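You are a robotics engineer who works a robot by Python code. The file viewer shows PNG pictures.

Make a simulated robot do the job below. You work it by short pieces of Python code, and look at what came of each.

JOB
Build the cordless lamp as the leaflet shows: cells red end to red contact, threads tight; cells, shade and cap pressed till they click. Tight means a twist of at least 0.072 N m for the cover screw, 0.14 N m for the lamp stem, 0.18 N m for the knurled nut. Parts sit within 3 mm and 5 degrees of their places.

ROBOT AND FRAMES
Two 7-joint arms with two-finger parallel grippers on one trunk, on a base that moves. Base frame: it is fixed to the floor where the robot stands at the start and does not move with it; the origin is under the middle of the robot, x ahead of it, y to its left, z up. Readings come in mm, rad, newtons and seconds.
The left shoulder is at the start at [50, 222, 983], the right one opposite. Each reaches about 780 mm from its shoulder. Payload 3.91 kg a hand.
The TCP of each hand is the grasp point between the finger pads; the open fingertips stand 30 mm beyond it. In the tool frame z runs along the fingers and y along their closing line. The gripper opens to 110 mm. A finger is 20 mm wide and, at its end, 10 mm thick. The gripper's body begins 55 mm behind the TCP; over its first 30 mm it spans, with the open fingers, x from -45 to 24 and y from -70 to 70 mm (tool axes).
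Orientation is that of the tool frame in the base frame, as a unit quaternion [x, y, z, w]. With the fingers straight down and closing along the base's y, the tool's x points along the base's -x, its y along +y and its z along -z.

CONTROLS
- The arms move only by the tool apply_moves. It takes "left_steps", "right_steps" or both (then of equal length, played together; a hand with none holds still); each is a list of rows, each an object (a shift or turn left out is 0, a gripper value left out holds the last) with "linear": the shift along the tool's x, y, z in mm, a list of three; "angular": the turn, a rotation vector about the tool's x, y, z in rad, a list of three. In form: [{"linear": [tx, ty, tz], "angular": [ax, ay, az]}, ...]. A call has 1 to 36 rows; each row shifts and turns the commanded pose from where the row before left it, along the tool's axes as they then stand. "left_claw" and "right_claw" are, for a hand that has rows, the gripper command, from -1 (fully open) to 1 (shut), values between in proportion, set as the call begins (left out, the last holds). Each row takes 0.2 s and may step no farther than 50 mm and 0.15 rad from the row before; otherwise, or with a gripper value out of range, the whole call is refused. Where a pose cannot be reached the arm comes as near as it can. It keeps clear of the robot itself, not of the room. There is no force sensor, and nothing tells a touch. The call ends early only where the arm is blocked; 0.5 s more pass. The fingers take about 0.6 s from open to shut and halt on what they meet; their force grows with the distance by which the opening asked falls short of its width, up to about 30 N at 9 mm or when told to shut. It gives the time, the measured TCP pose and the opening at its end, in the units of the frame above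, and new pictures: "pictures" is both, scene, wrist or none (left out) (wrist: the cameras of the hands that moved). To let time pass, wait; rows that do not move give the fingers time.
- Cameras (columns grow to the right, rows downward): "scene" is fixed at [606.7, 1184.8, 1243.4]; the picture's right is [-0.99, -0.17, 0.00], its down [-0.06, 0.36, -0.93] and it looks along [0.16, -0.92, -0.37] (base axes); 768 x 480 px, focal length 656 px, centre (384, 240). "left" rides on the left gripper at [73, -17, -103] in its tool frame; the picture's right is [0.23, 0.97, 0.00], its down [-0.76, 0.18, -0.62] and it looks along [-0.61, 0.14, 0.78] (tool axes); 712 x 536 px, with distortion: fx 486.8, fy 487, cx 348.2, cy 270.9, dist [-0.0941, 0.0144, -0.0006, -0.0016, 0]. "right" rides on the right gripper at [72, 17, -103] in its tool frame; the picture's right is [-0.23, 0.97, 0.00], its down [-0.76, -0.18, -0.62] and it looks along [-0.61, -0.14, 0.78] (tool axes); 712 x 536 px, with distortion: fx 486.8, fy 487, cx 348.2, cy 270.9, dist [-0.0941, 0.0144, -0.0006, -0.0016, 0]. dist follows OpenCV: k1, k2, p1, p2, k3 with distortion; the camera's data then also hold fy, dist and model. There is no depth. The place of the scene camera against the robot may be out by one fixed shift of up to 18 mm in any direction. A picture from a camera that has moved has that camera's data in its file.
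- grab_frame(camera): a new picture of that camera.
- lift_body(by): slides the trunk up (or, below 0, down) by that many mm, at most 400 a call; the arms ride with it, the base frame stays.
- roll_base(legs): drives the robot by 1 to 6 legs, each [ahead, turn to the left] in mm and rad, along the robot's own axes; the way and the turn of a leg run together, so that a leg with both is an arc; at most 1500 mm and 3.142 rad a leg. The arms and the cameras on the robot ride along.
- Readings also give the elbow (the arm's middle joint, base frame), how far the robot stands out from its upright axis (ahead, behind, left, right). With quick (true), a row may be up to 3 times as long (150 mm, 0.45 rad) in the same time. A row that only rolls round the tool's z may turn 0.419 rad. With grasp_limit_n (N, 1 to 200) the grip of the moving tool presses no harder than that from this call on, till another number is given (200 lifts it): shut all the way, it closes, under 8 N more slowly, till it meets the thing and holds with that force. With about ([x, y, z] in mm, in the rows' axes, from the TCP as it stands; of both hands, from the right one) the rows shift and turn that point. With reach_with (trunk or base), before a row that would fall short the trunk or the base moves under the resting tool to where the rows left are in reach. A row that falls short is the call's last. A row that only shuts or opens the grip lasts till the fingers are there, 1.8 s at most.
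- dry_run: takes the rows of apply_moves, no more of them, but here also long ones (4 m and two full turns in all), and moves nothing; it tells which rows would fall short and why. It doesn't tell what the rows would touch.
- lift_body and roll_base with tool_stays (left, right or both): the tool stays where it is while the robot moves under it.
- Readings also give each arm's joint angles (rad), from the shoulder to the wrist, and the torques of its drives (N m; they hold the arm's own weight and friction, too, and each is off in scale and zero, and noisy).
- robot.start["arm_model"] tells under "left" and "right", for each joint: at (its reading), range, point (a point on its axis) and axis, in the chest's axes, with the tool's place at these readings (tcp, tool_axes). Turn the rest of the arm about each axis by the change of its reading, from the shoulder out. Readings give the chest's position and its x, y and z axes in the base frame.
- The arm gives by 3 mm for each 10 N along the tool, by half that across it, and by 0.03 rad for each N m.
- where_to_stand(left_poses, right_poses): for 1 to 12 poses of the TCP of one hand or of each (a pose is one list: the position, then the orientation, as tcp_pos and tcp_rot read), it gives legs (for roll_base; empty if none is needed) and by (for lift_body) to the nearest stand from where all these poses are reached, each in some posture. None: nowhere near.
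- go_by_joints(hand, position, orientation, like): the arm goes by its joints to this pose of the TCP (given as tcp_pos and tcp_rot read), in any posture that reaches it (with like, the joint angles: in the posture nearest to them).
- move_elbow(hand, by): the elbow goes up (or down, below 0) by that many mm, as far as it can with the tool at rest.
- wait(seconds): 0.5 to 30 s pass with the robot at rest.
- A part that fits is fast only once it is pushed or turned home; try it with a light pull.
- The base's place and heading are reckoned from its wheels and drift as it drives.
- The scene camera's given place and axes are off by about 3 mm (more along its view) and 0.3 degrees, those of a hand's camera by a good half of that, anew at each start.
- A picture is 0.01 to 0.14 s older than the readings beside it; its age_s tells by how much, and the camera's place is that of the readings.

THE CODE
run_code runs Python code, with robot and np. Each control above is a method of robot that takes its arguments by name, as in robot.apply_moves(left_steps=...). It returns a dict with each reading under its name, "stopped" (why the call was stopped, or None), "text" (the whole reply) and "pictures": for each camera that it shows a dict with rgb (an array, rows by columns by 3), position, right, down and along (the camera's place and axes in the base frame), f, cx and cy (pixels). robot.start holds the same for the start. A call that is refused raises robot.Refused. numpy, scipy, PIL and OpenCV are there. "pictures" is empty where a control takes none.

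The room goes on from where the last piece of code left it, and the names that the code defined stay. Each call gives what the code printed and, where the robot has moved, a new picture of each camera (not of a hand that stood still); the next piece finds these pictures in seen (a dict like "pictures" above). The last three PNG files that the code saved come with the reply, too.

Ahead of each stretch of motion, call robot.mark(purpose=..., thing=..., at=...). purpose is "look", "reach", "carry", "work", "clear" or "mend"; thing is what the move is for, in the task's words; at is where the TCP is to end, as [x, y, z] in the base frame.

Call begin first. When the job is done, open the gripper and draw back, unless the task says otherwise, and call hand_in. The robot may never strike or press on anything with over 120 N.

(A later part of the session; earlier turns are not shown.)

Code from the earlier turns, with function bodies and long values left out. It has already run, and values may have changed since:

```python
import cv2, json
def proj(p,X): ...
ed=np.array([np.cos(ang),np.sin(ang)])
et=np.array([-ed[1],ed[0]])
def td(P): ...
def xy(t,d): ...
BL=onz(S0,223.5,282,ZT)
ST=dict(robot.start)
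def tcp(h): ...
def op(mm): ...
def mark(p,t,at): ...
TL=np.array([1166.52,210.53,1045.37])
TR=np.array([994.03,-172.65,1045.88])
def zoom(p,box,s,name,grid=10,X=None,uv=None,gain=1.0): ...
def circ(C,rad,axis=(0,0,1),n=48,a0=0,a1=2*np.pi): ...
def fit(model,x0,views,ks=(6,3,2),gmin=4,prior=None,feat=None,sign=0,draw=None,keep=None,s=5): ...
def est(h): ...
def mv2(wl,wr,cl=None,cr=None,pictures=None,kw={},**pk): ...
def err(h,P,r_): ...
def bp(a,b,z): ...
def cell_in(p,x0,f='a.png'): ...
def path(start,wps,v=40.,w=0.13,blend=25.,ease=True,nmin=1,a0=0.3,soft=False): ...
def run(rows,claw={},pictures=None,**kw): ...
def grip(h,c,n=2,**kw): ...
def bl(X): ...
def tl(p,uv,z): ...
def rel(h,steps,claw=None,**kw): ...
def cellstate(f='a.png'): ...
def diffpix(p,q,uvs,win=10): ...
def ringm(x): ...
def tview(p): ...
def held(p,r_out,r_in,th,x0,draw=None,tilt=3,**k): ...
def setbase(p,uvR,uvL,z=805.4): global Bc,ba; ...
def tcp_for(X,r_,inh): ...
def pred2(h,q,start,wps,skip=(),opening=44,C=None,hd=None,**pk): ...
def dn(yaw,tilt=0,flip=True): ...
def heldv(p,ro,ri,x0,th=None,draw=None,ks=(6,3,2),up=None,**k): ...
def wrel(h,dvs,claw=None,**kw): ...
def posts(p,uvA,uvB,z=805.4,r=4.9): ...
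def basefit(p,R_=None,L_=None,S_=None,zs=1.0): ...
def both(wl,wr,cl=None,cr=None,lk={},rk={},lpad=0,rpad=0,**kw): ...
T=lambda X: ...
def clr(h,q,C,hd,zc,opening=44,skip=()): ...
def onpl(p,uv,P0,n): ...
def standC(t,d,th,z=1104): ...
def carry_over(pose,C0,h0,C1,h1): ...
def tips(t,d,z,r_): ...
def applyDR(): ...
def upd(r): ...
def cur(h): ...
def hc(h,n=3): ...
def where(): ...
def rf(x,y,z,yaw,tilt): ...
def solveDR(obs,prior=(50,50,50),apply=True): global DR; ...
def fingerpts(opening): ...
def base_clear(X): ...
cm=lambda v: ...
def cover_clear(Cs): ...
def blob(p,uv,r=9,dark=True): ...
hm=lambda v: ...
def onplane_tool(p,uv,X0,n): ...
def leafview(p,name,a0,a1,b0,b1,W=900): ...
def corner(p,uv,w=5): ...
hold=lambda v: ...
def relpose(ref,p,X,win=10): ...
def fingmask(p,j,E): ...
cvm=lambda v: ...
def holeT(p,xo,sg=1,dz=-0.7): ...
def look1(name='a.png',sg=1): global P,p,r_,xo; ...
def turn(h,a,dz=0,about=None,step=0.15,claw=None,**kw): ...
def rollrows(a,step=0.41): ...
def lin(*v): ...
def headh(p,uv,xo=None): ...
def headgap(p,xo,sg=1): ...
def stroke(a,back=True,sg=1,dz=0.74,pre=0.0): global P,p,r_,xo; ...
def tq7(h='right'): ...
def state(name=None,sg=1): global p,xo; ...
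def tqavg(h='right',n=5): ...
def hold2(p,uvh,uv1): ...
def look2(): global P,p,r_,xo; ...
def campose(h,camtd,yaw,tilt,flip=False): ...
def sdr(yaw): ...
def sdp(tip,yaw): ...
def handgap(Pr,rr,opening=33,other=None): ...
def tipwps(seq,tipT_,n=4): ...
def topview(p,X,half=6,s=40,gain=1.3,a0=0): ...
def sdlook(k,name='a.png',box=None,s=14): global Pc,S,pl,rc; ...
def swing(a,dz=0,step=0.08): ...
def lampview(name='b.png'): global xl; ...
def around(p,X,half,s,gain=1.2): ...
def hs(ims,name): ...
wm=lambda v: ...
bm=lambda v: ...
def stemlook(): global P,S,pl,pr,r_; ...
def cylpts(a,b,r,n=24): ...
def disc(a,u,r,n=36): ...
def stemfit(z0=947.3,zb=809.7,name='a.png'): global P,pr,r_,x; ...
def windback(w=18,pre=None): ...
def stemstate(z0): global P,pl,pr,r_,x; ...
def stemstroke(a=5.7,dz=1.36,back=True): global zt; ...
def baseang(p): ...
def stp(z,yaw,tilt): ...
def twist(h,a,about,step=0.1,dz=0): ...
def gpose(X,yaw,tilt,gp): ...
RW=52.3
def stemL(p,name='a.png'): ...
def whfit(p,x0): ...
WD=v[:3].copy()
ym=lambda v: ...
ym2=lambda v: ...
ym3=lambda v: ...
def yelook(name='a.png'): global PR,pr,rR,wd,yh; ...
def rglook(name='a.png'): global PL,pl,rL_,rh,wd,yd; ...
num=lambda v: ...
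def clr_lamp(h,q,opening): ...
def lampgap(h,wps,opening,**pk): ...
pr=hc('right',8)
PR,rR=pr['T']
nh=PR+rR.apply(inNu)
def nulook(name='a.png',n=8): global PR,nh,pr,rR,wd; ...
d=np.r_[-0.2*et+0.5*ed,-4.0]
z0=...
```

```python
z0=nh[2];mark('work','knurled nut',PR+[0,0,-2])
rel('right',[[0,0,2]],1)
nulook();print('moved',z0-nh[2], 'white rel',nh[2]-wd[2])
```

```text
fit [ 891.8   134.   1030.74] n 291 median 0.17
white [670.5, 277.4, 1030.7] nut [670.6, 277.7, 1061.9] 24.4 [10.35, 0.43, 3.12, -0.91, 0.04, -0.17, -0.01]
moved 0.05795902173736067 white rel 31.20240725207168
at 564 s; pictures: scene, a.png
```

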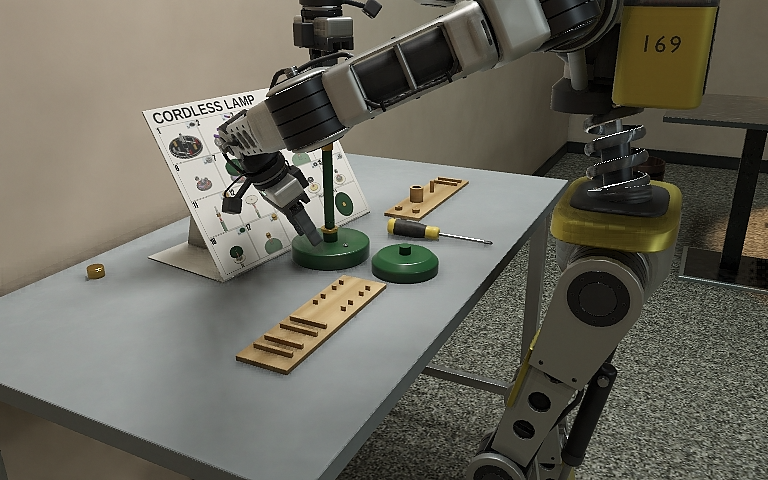

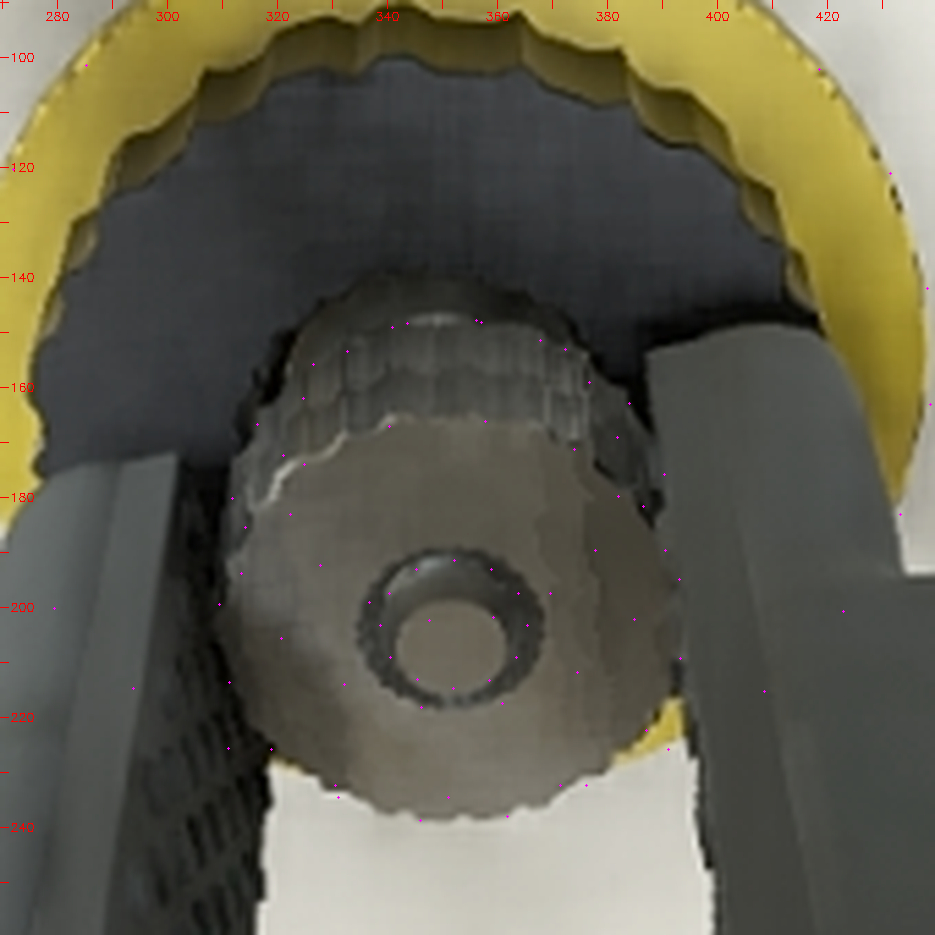

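```python
mark('work','knurled nut',PR+[0,0,-1.2])
rw=rollrows(5.7)
for r_ in rw: r_['linear']=[0,0,0.8/len(rw)]
run({'right':rw},{'right':1});print('tq',tq7(),ST['right_joint angles'][6])
nulook();print('white rel',nh[2]-wd[2])
```

```text
tq -0.04 2.854
fit [ 892.2   134.36 1030.36] n 299 median 0.16
white [671.0, 277.7, 1030.4] nut [671.0, 277.8, 1060.1] 24.4 [10.94, 0.64, 2.93, -1.47, 0.35, -0.06, -0.04]
white rel 29.755525768330244
at 567 s; pictures: scene, right, a.png
```

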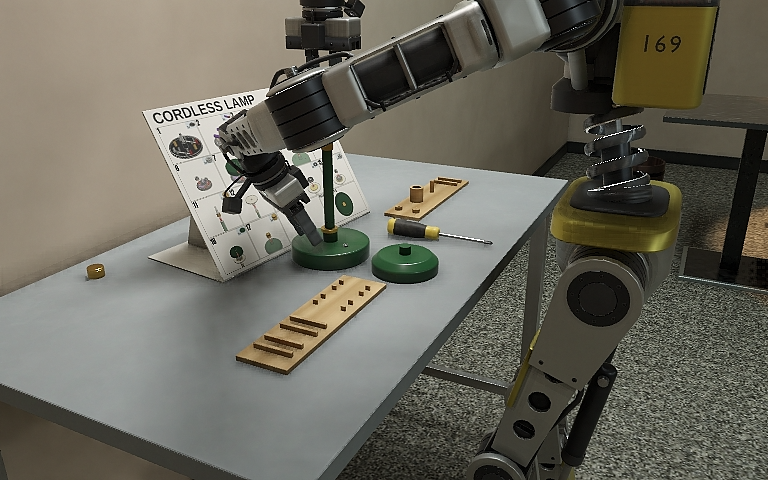

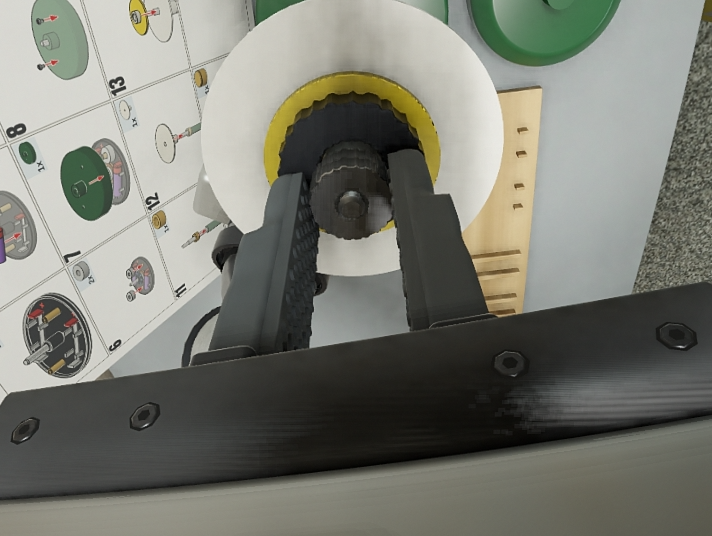

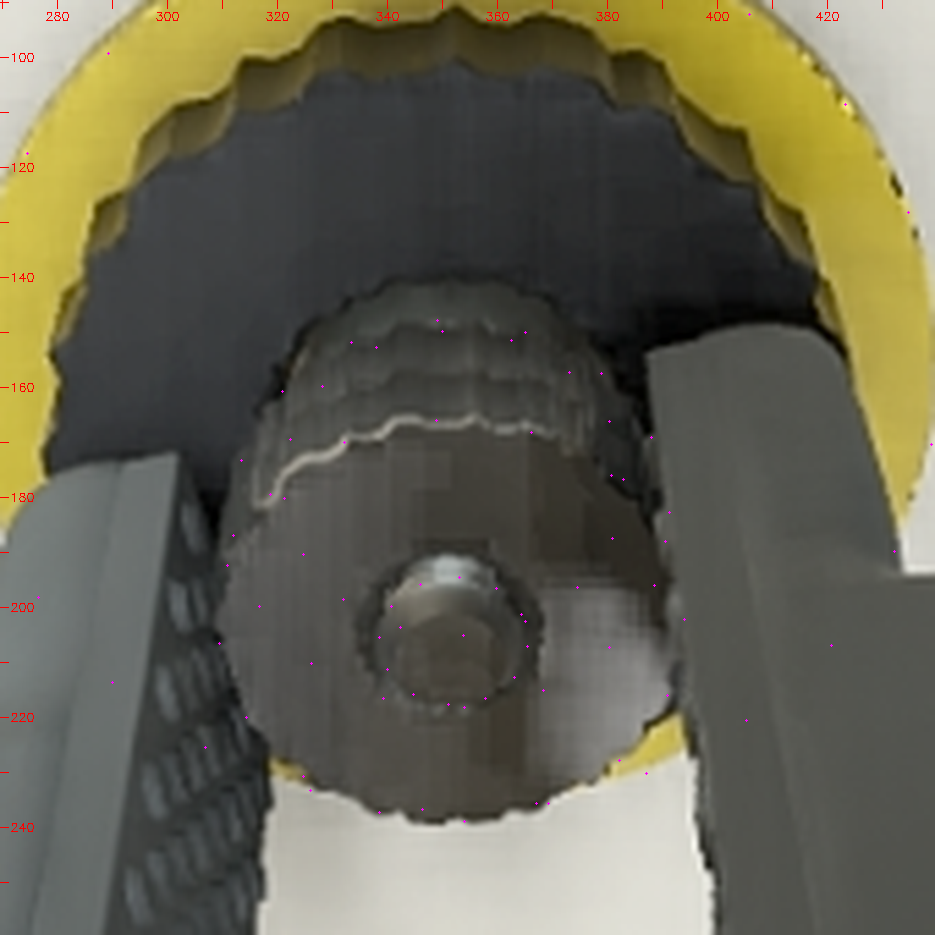

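```python
def nutstate(ztop,name='a.png'):
    global pr,PR,rR,wd,nh
    pr=hc('right',6);PR,rR=pr['T']
    wd=fit(lambda v:[circ(v[:3],RW)],WD,[pr],ks=(8,4,2),gmin=2,keep=lambda p,j,E:fingmask(p,j,E)&(E[:,1]>4))
    nh=np.r_[wd[:2],ztop];t=rR.inv().apply(nh-PR)
    print('white',T(wd),'nut in tool',t.round(2),'tips above white',round(PR[2]-30.5-wd[2],1),'open',ST['right_opening'],ST['right_joint torques'])
    zoom(pr,(270,90,440,260),5.5,name,gain=1.3,X=np.vstack([circ(nh,12.65,n=16),circ(np.r_[wd[:2],1063.5],3,n=10)]))
    return t
mark('work','knurled nut',PR)
windback(36,pre=(0,0,-0.8))
nutstate(1060.3)
```

```text
opening 36.5
fit [ 891.76  134.37 1031.11] n 296 median 0.2
white [670.8, 277.3, 1031.1] nut in tool [-0.22 -0.06 19.88] tips above white 18.6 open 36.5 [13.43, 0.99, 5.05, -0.57, 0.03, -0.02, 0.01]
at 572 s; pictures: scene, right, a.png
```

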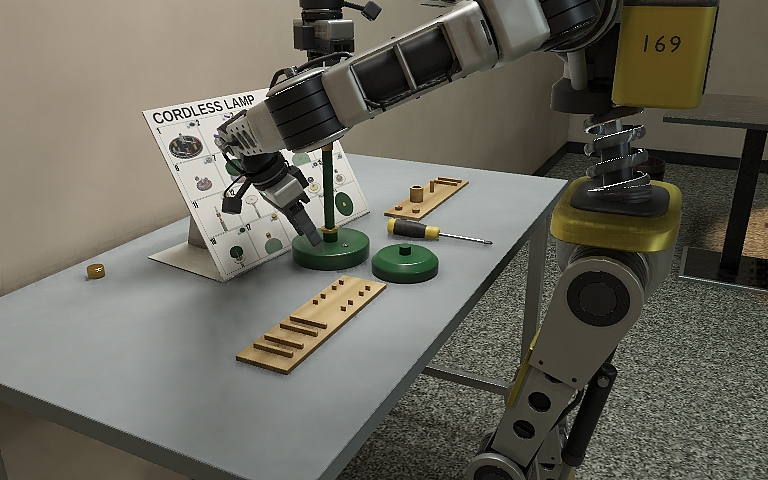

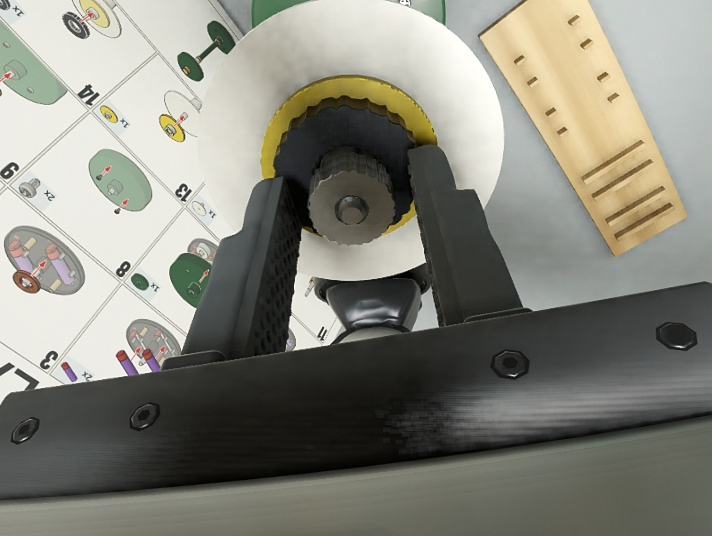

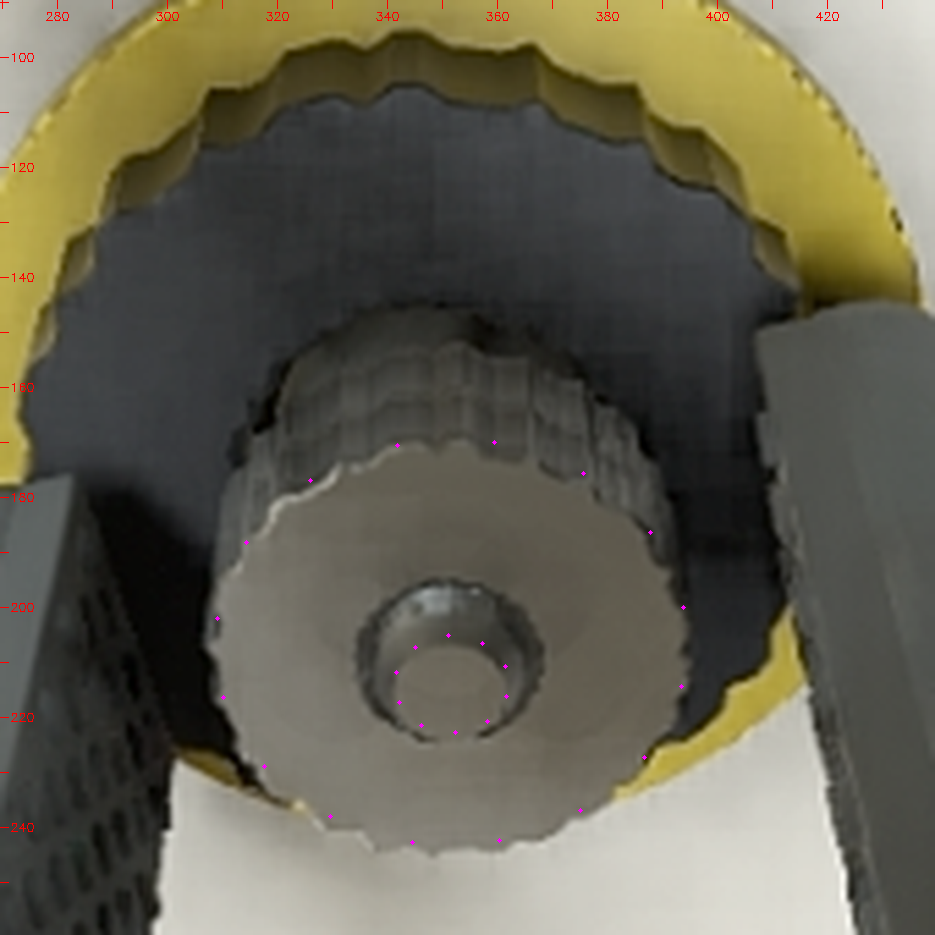

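```python
def nutstroke(a=5.7,dz=1.36):
    grip('right',1,n=2)
    if not 23.3<ST['right_opening']<25.5: raise RuntimeError('bad grip')
    rw=rollrows(a)
    for r_ in rw: r_['linear']=[0,0,dz/len(rw)]
    run({'right':rw},{'right':1});print('tq',tq7(),'q7',ST['right_joint angles'][6],ST['right_joint torques'])
def nutfit(z0):
    x=fit(lambda v:[circ(np.r_[v[:3]],12.55)],np.r_[wd[:2],z0],[pr],ks=(4,2),gmin=2,keep=lambda p,j,E:fingmask(p,j,E),prior=[0.3,0.3,5])
    print('nut top',T(x),'above white',round(x[2]-wd[2],2));return x
nutfit(1060.8)
mark('work','knurled nut',PR+[0,0,-1.3])
nutstroke()
windback(36,pre=(0,0,-0.6))
nutstate(1059.3);nutfit(1059.3)
```

```text
fit [ 891.18  133.81 1062.56] n 127 median 0.64
nut top [670.1, 276.9, 1062.6] above white 31.45
opening 24.4
tq 0.04 q7 2.826 [13.52, 0.88, 5.04, -1.46, 0.3, -0.09, 0.04]
opening 36.4
fit [ 891.9   134.29 1030.65] n 305 median 0.19
white [670.8, 277.4, 1030.6] nut in tool [-0.7  -0.01 20.13] tips above white 18.3 open 36.4 [13.08, -0.06, 5.17, -1.48, 0.15, 0.12, 0.06]
fit [ 891.4   133.76 1060.81] n 128 median 0.54
nut top [670.1, 277.1, 1060.8] above white 30.16
at 580 s; pictures: scene, a.png
```

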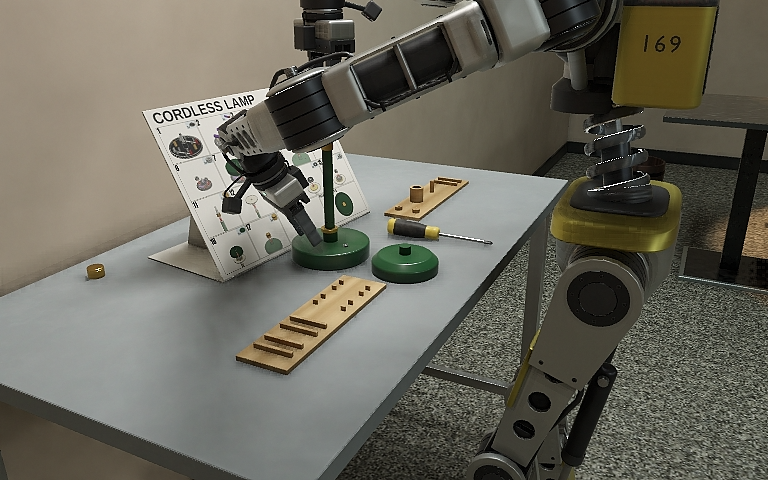

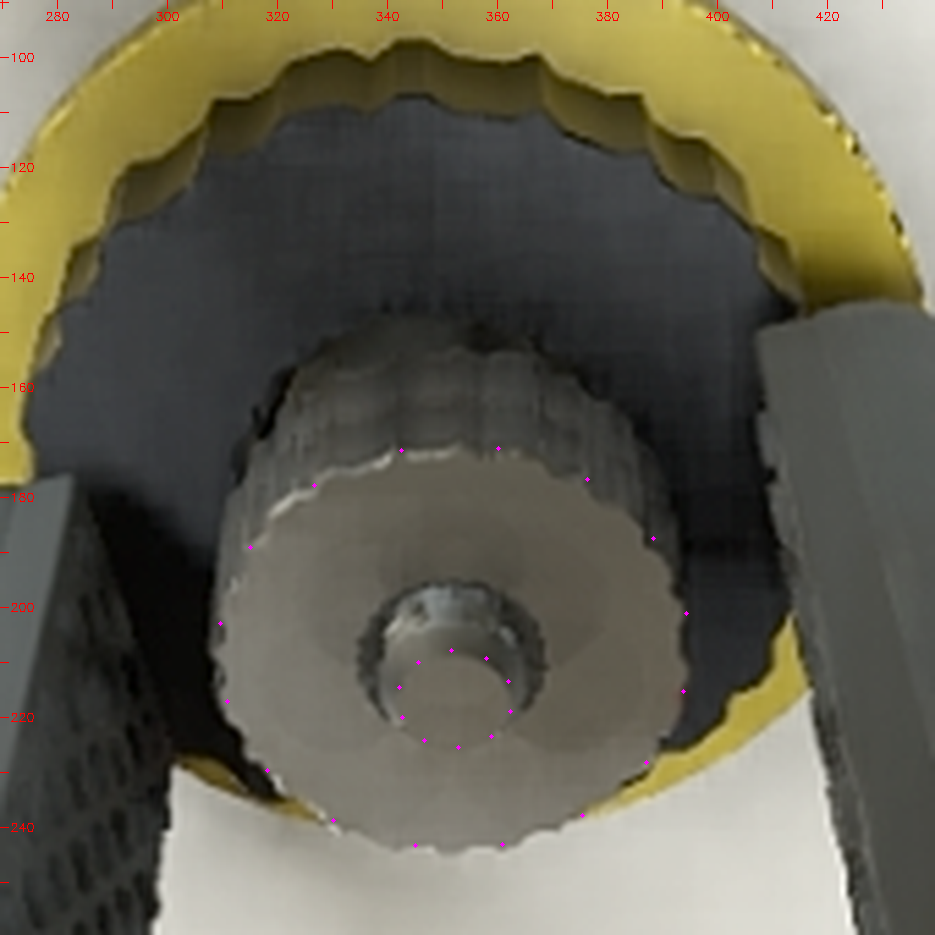

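```python
print(T(tcp('left')[0]),ST['left_joint torques'])
mark('work','knurled nut',PR+[0,0,-1.3])
rl=cur('left')[1];dzl=836.8-tcp('left')[0][2]
run({'left':[lin(*rl.inv().apply([0,0,dzl*0.55])),lin(*rl.inv().apply([0,0,dzl*0.3])),lin(*rl.inv().apply([0,0,dzl*0.15]))],'right':[lin(-0.7,0,0),{},{}]},{'left':op(48),'right':op(36)})
print(T(tcp('left')[0]),ST['left_joint torques'])
t=nutstate(1059.3)
pl0=hc('left',6)
```

```text
[714.4, 304.0, 849.5] [11.9, 0.46, 4.02, 1.82, 0.21, -0.05, 0.16]
[714.8, 304.3, 841.9] [8.2, 0.23, 1.97, -0.12, -0.73, 0.66, 0.13]
fit [ 892.28  134.73 1030.89] n 297 median 0.19
white [671.3, 277.6, 1030.9] nut in tool [-0.41 -0.59 20.05] tips above white 18.0 open 36.4 [12.87, 0.87, 4.77, -0.84, 0.05, -0.03, -0.04]
at 582 s; pictures: scene, left, a.png
```

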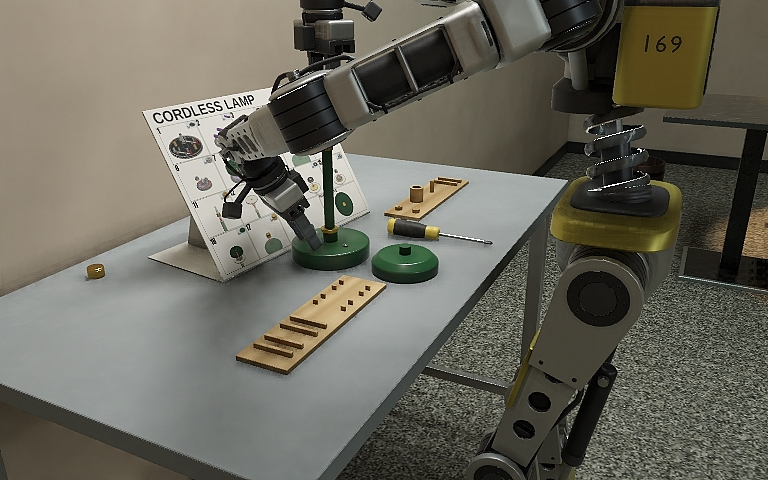

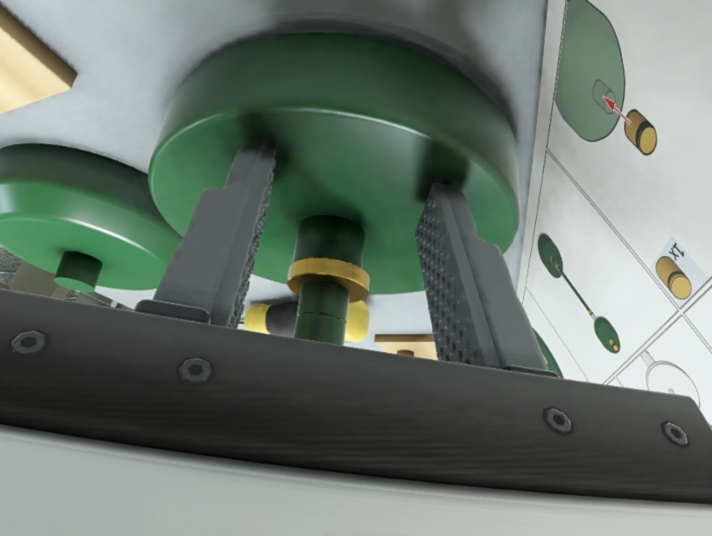

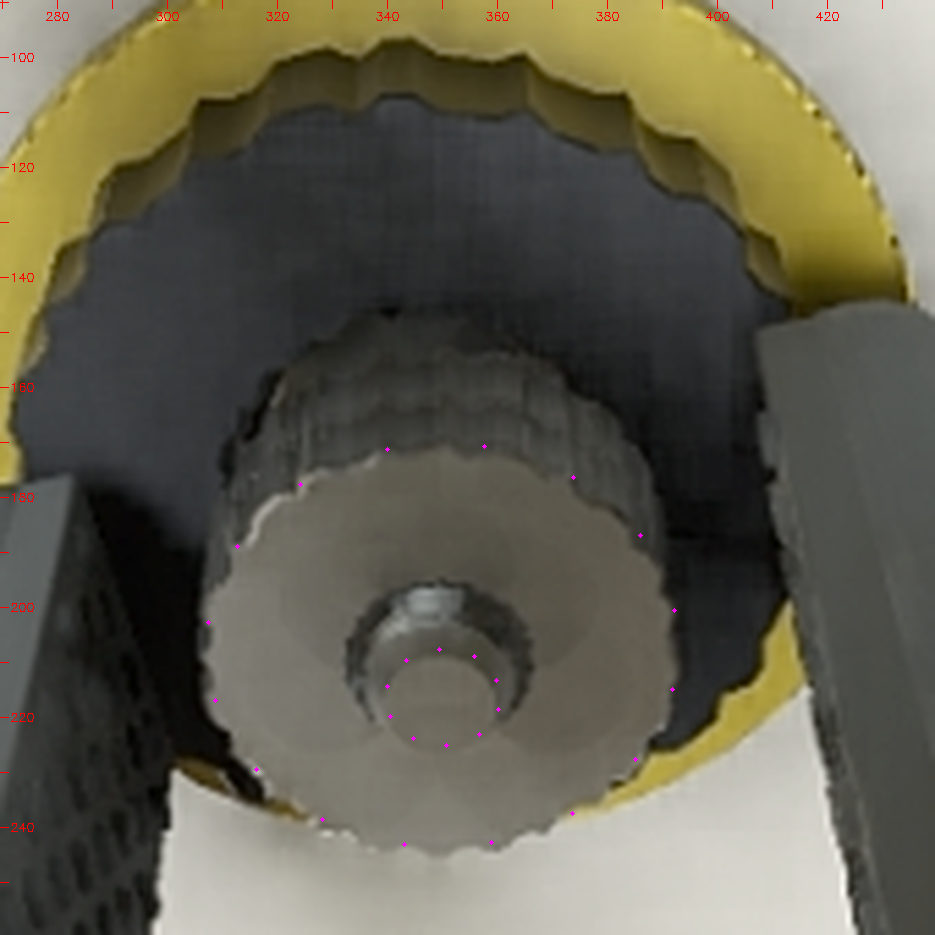

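```python
mark('work','knurled nut',PR+[0,0,-1.3])
nutstroke()
print(ST['left_joint torques'],ST['right_opening'])
nutstate(1058)
```

```text
opening 24.7
tq 0.03 q7 2.822 [12.19, 0.03, 5.53, -1.04, 0.53, -0.51, 0.03]
[8.03, 0.04, 2.26, -0.53, -0.58, 0.51, 0.17] 24.7
fit [ 892.52  133.36 1030.27] n 320 median 0.17
white [670.1, 278.3, 1030.3] nut in tool [-0.4   0.03 19.58] tips above white 16.8 open 24.7 [12.19, 0.03, 5.53, -1.04, 0.53, -0.51, 0.03]
at 586 s; pictures: scene, right, a.png
```

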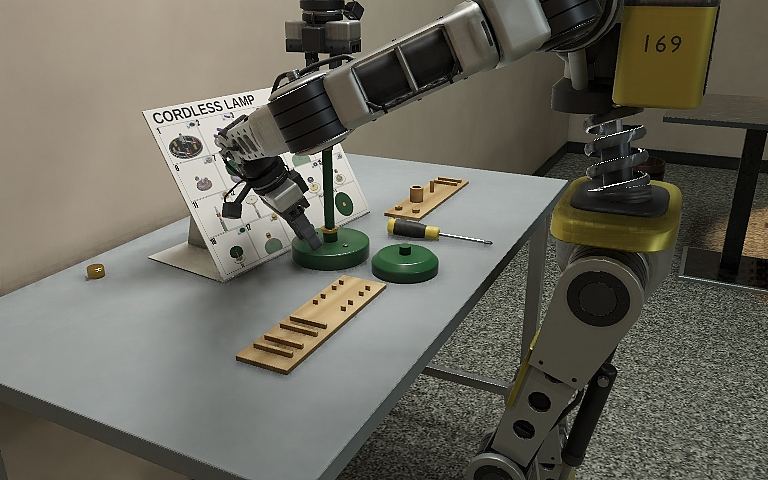

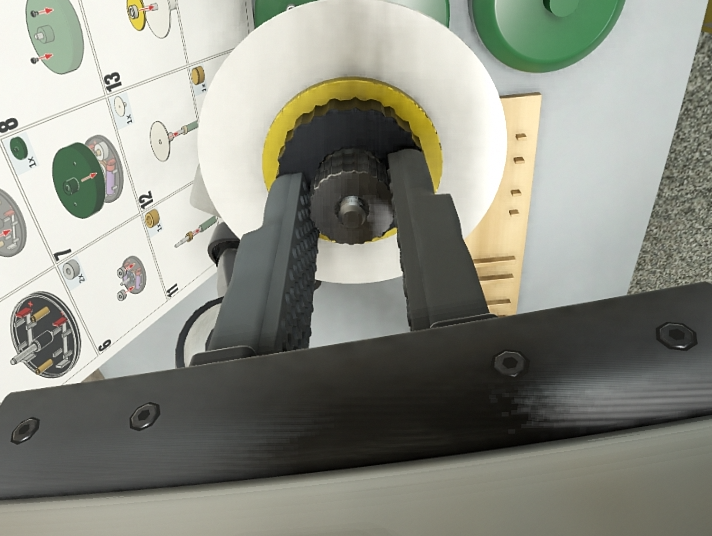

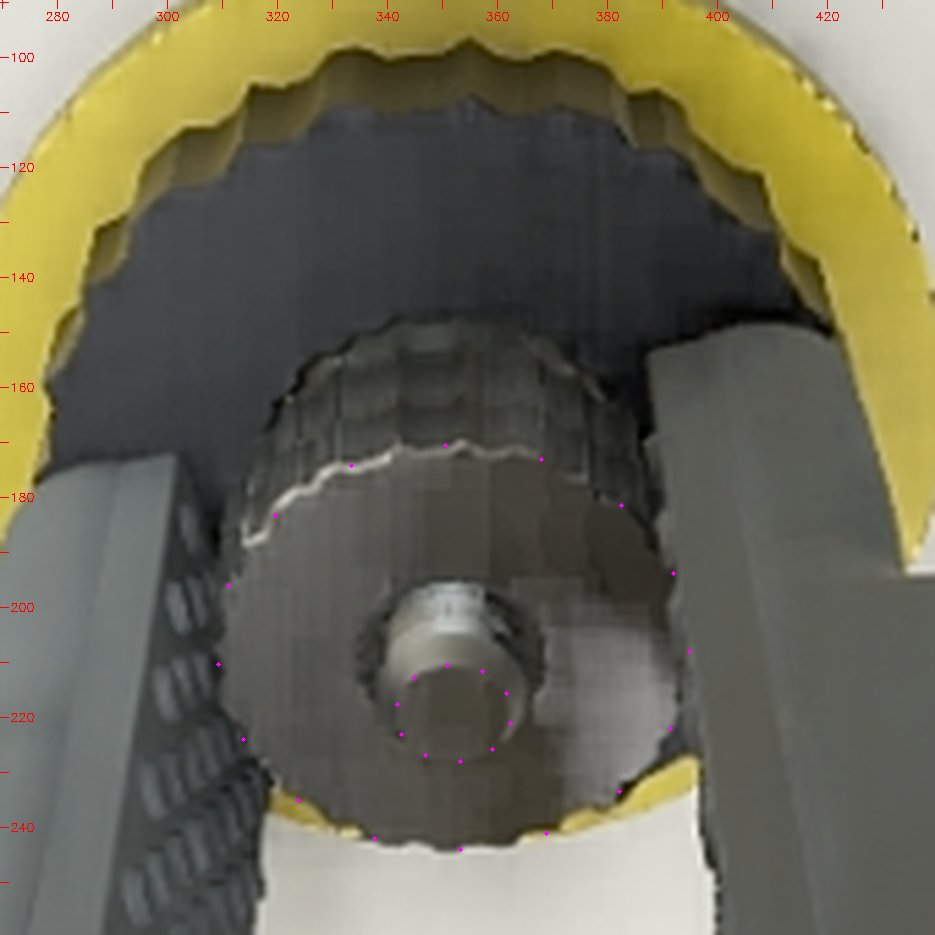

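```python
mark('work','knurled nut',PR)
windback(36,pre=(0,0,-1.0))
t=nutstate(1058)
if np.hypot(t[0]-0.3,t[1]+0.2)<1.5:
    grip('right',1,n=2)
    for a in(3.0,1.4,1.3):
        rw=rollrows(a)
        for r_ in rw: r_['linear']=[0,0,0.2*a/len(rw)]
        run({'right':rw},{'right':1});print('tq',tq7(),'q7',ST['right_joint angles'][6],ST['right_opening'],ST['left_joint torques'])
        if tq7()>0.12:break
    nutstate(1056.8)
```

```text
opening 35.6
fit [ 892.45  134.08 1030.14] n 290 median 0.19
white [670.8, 278.0, 1030.1] nut in tool [-0.15 -0.01 20.47] tips above white 17.8 open 35.6 [14.03, 0.71, 5.11, -1.03, 0.15, 0.09, 0.0]
opening 24.7
tq 0.02 q7 0.131 24.7 [7.87, 0.46, 1.89, 0.6, -0.52, 0.5, 0.23]
tq 0.02 q7 1.527 24.7 [7.79, 0.75, 2.12, 0.36, -0.52, 0.41, 0.17]
tq 0.06 q7 2.819 24.7 [7.84, 0.58, 1.82, 0.3, -0.54, 0.42, 0.2]
fit [ 892.04  133.36 1030.4 ] n 315 median 0.15
white [670.0, 277.8, 1030.4] nut in tool [-0.07  0.02 20.5 ] tips above white 16.4 open 24.7 [11.94, 0.01, 3.96, -1.61, 0.25, -0.01, 0.06]
at 596 s; pictures: scene, a.png
```

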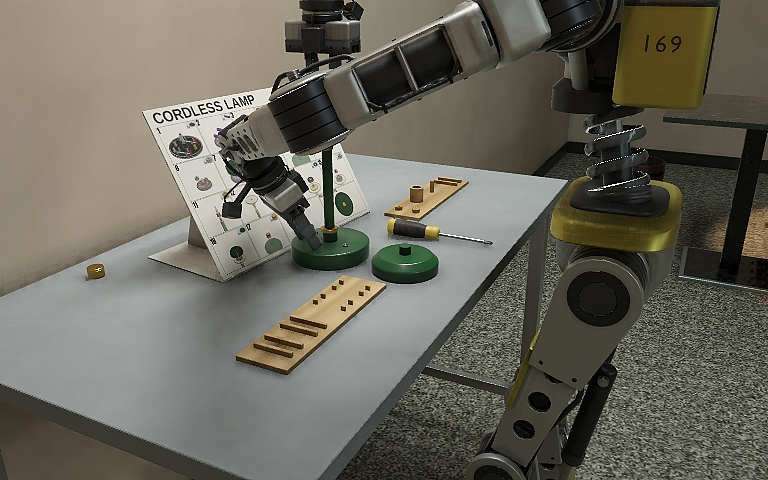

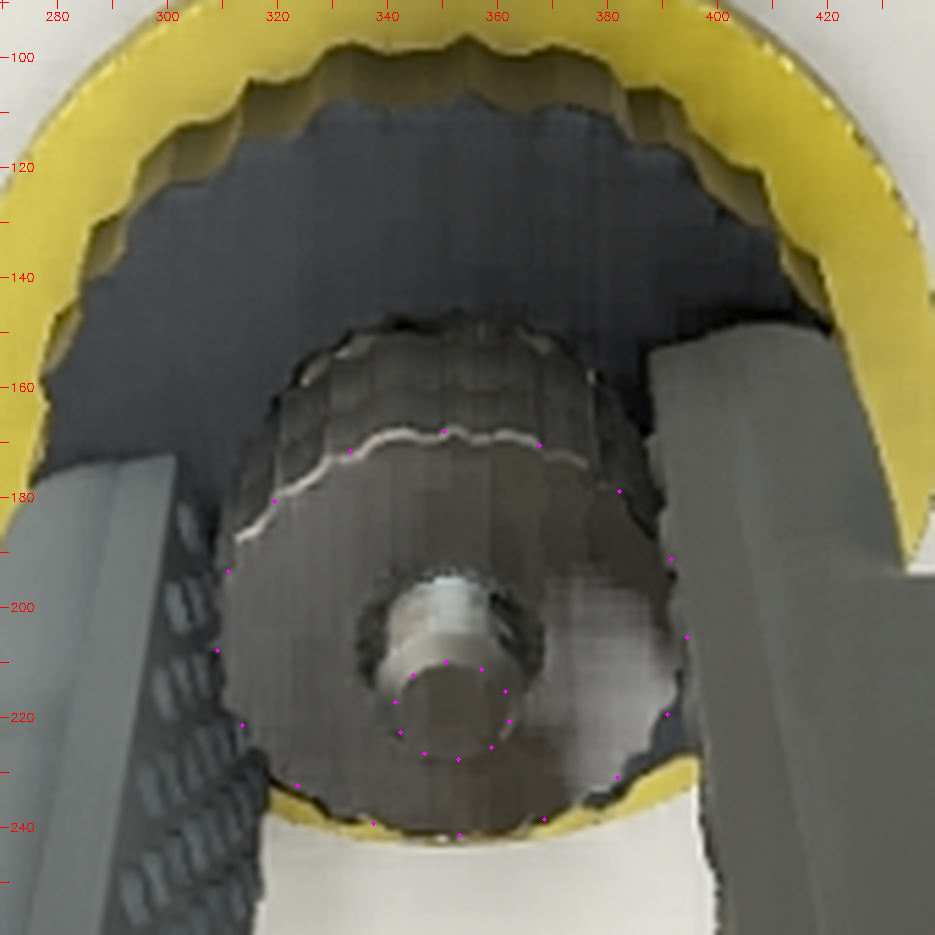

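```python
mark('work','knurled nut',PR)
windback(36,pre=(0,0,-0.9))
t=nutstate(1056.8)
if np.hypot(t[0]-0.3,t[1]+0.2)<1.5:
    grip('right',1,n=2)
    for a in(1.5,1.4,1.4,1.4):
        rw=rollrows(a)
        for r_ in rw: r_['linear']=[0,0,0.15*a/len(rw)]
        run({'right':rw},{'right':1});print('tq',tq7(),'q7',ST['right_joint angles'][6],ST['right_opening'],ST['left_joint torques'])
        if tq7()>0.12:break
    nutstate(1056.2)
```

```text
opening 35.8
fit [ 893.58  133.35 1030.91] n 297 median 0.22
white [670.4, 279.3, 1030.9] nut in tool [ 0.37 -0.04 20.8 ] tips above white 16.2 open 35.8 [12.91, -0.02, 5.05, -1.14, 0.04, -0.07, -0.04]
opening 24.7
tq 0.01 q7 -1.372 24.7 [7.93, 0.74, 2.0, 0.46, -0.58, 0.42, 0.22]
tq 0.28 q7 0.017 24.2 [7.81, 0.38, 1.74, -0.08, -0.62, 0.31, 0.23]
fit [ 892.88  132.79 1030.72] n 343 median 0.16
white [669.7, 278.8, 1030.7] nut in tool [-1.39  0.02 21.11] tips above white 16.1 open 24.2 [13.82, 1.05, 5.5, -0.78, 0.27, 0.0, 0.28]
at 603 s; pictures: scene, right, a.png
```

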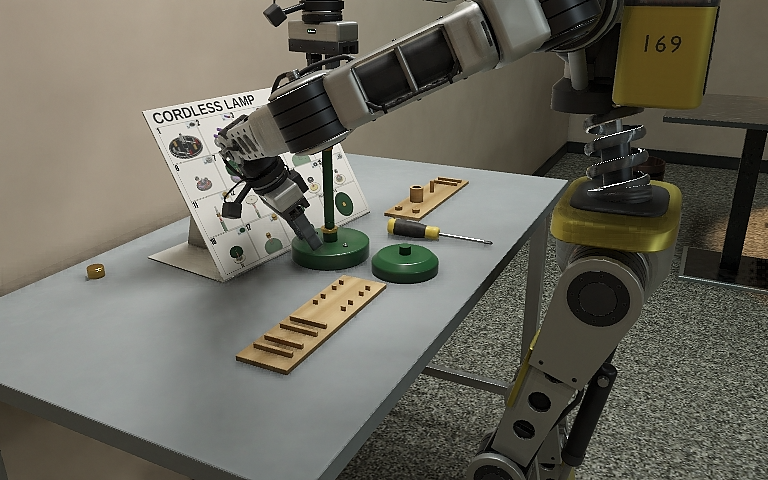

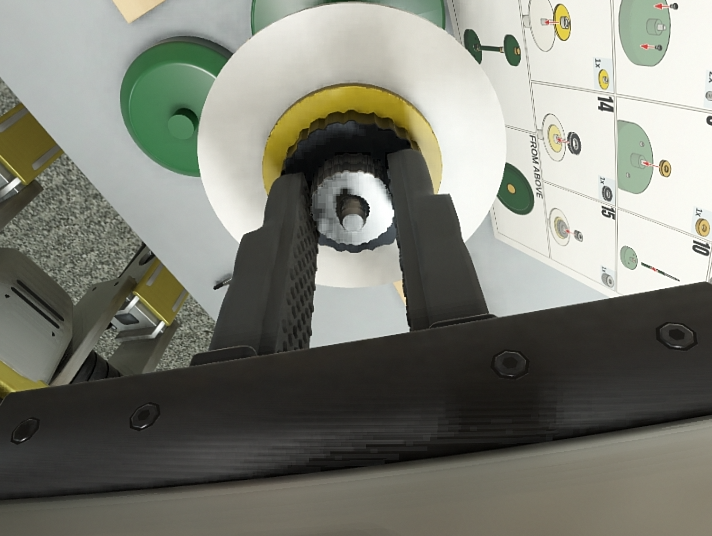

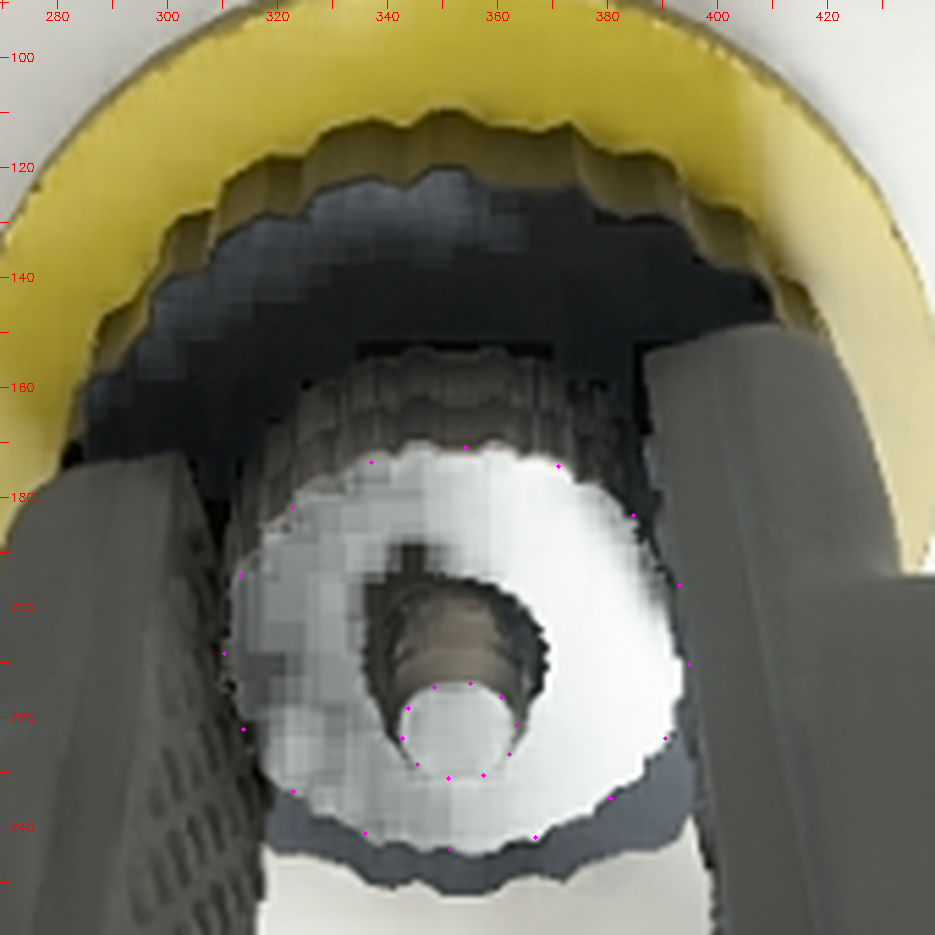

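```python
p_before=pr;plb=hc('left',6)
mark('work','knurled nut',PR)
run({'right':rollrows(0.25,0.12)},{'right':1});print('tq',tq7(),'q7',ST['right_joint angles'][6],ST['right_opening'],ST['left_joint torques'])
nutstate(1056.2,'a.png')
pla=hc('left',6)
hs([zoom(p_before,(290,130,410,260),4,None,gain=1.3),zoom(pr,(290,130,410,260),4,None,gain=1.3)],'b.png')
hs([zoom(plb,(130,10,540,360),1.5,None,gain=1.3),zoom(pla,(130,10,540,360),1.5,None,gain=1.3)],'c.png')
```

```text
tq 0.28 q7 0.267 24.3 [7.69, 0.42, 1.82, -0.19, -0.67, 0.37, 0.24]
fit [ 892.27  133.66 1030.  ] n 341 median 0.12
white [670.3, 278.0, 1030.0] nut in tool [-1.21  0.   20.46] tips above white 16.2 open 24.3 [13.76, -0.21, 5.14, -1.0, 0.68, 0.24, 0.28]
at 605 s; pictures: scene, right, a.png, b.png, c.png
```

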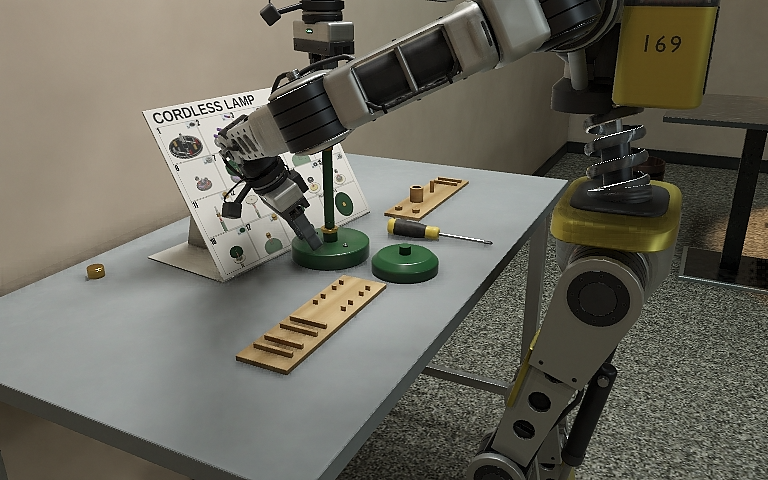

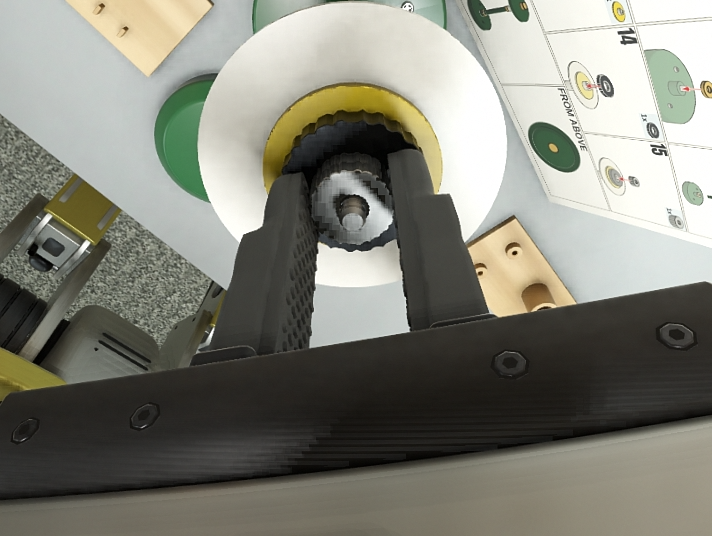

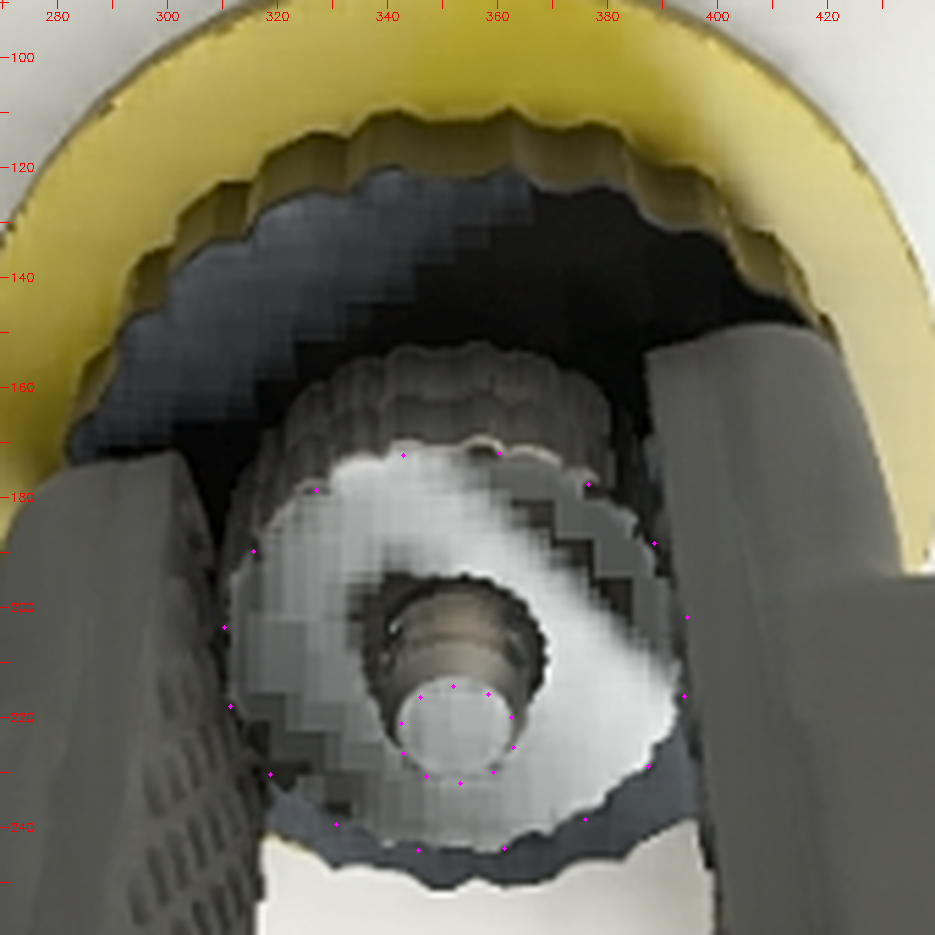

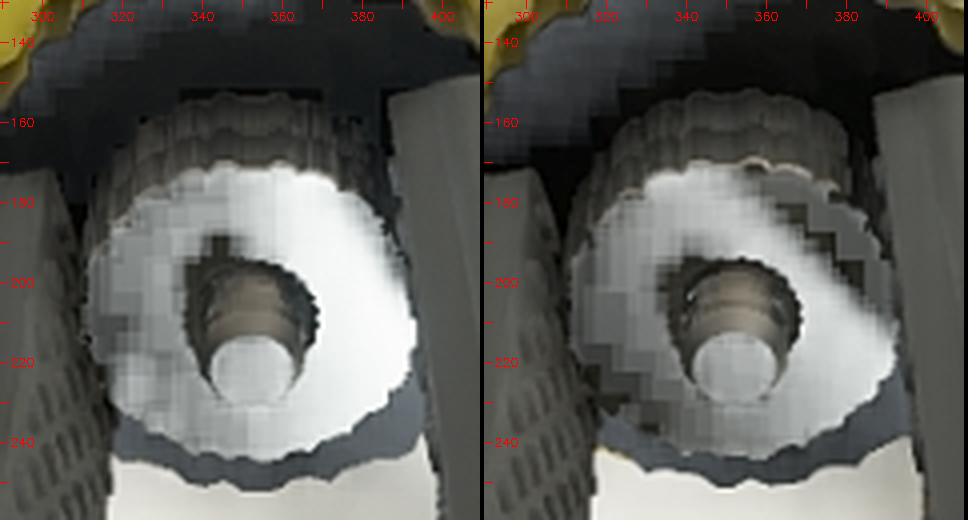

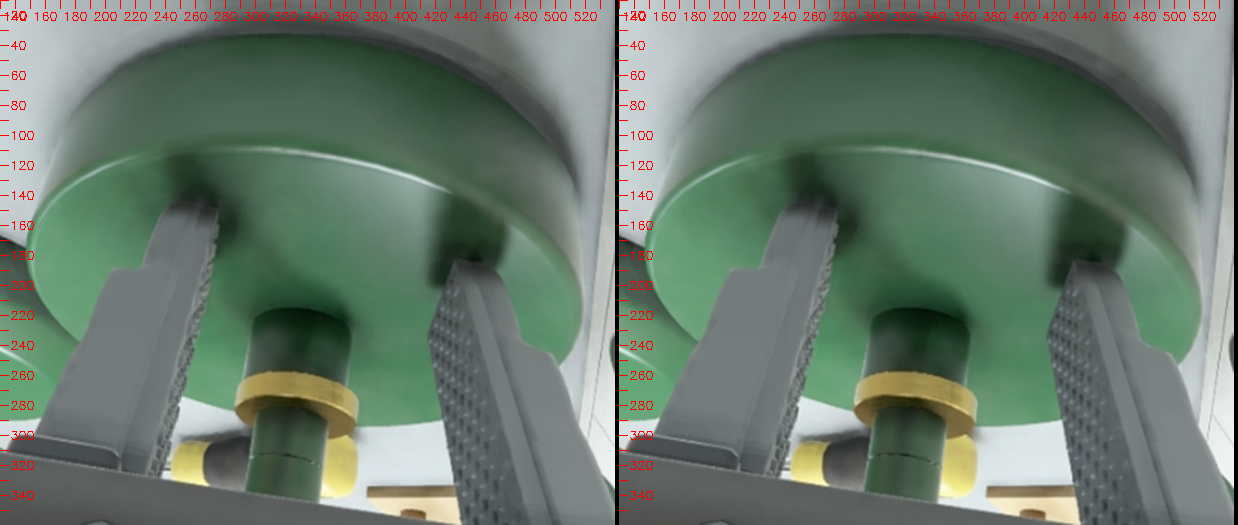

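```python
pics=[k for k,v in globals().items() if isinstance(v,dict) and 'rgb' in v and 'position' in v]
def score(p,X):
    uv=proj(p,X);d=(np.atleast_2d(X)-np.array(p['position']))@np.array(p['along'])
    H,W=p['rgb'].shape[:2]
    if (d<=0).any() or (uv[:,0]<0).any() or (uv[:,0]>W).any() or (uv[:,1]<0).any() or (uv[:,1]>(300 if 'dist' in p else H)).any():return 0
    c=(np.atleast_2d(X)-np.array(p['position']))
    if (np.abs(c@np.array(p['right'])/d)>0.9).any():return 0
    return cv2.contourArea(cv2.convexHull(uv.astype(np.float32)))
q4=np.array([TL+a*(TR-TL)+b*(BL-TL) for a in(0,0.42) for b in(0.75,1)])
s=sorted([(round(score(globals()[k],q4)),k) for k in pics],reverse=True)[:6];print(s)
hs([leafview(globals()[k],None,0,0.42,0.74,1.0,W=800) for _,k in s[:2]],'a.png')
shc=np.r_[xy(668,133),800];q5=np.vstack([circ(shc-[0,0,20],57,n=12),circ(shc+[0,0,25],11,n=8)])
s2=sorted([(round(score(globals()[k],q5)),k) for k in pics],reverse=True)[:12];print(s2)
ims=[]
for _,k in s2[:4]:
    p=globals()[k];uv=proj(p,q5);lo=uv.min(0)-10;hi=uv.max(0)+10
    ims.append(zoom(p,(int(lo[0]),int(lo[1]),int(hi[0]),int(hi[1])),400/(hi-lo).max(),None,gain=1.3))
hs(ims,'b.png')
```

```text
[(15505, 'R1'), (15406, 'R1c'), (3516, 'S2'), (3516, 'S1'), (3516, 'S0'), (3491, 'Sc')]
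[(13334, 'p_before'), (11955, 'pr'), (10785, 'pl2'), (1800, 'Sc'), (1791, 'S0'), (1790, 'S2'), (1790, 'S1'), (1780, 'refS'), (1780, 'Sv'), (1780, 'S_old'), (1780, 'SC'), (1780, 'S0_')]
at 605 s; pictures: a.png, b.png
```

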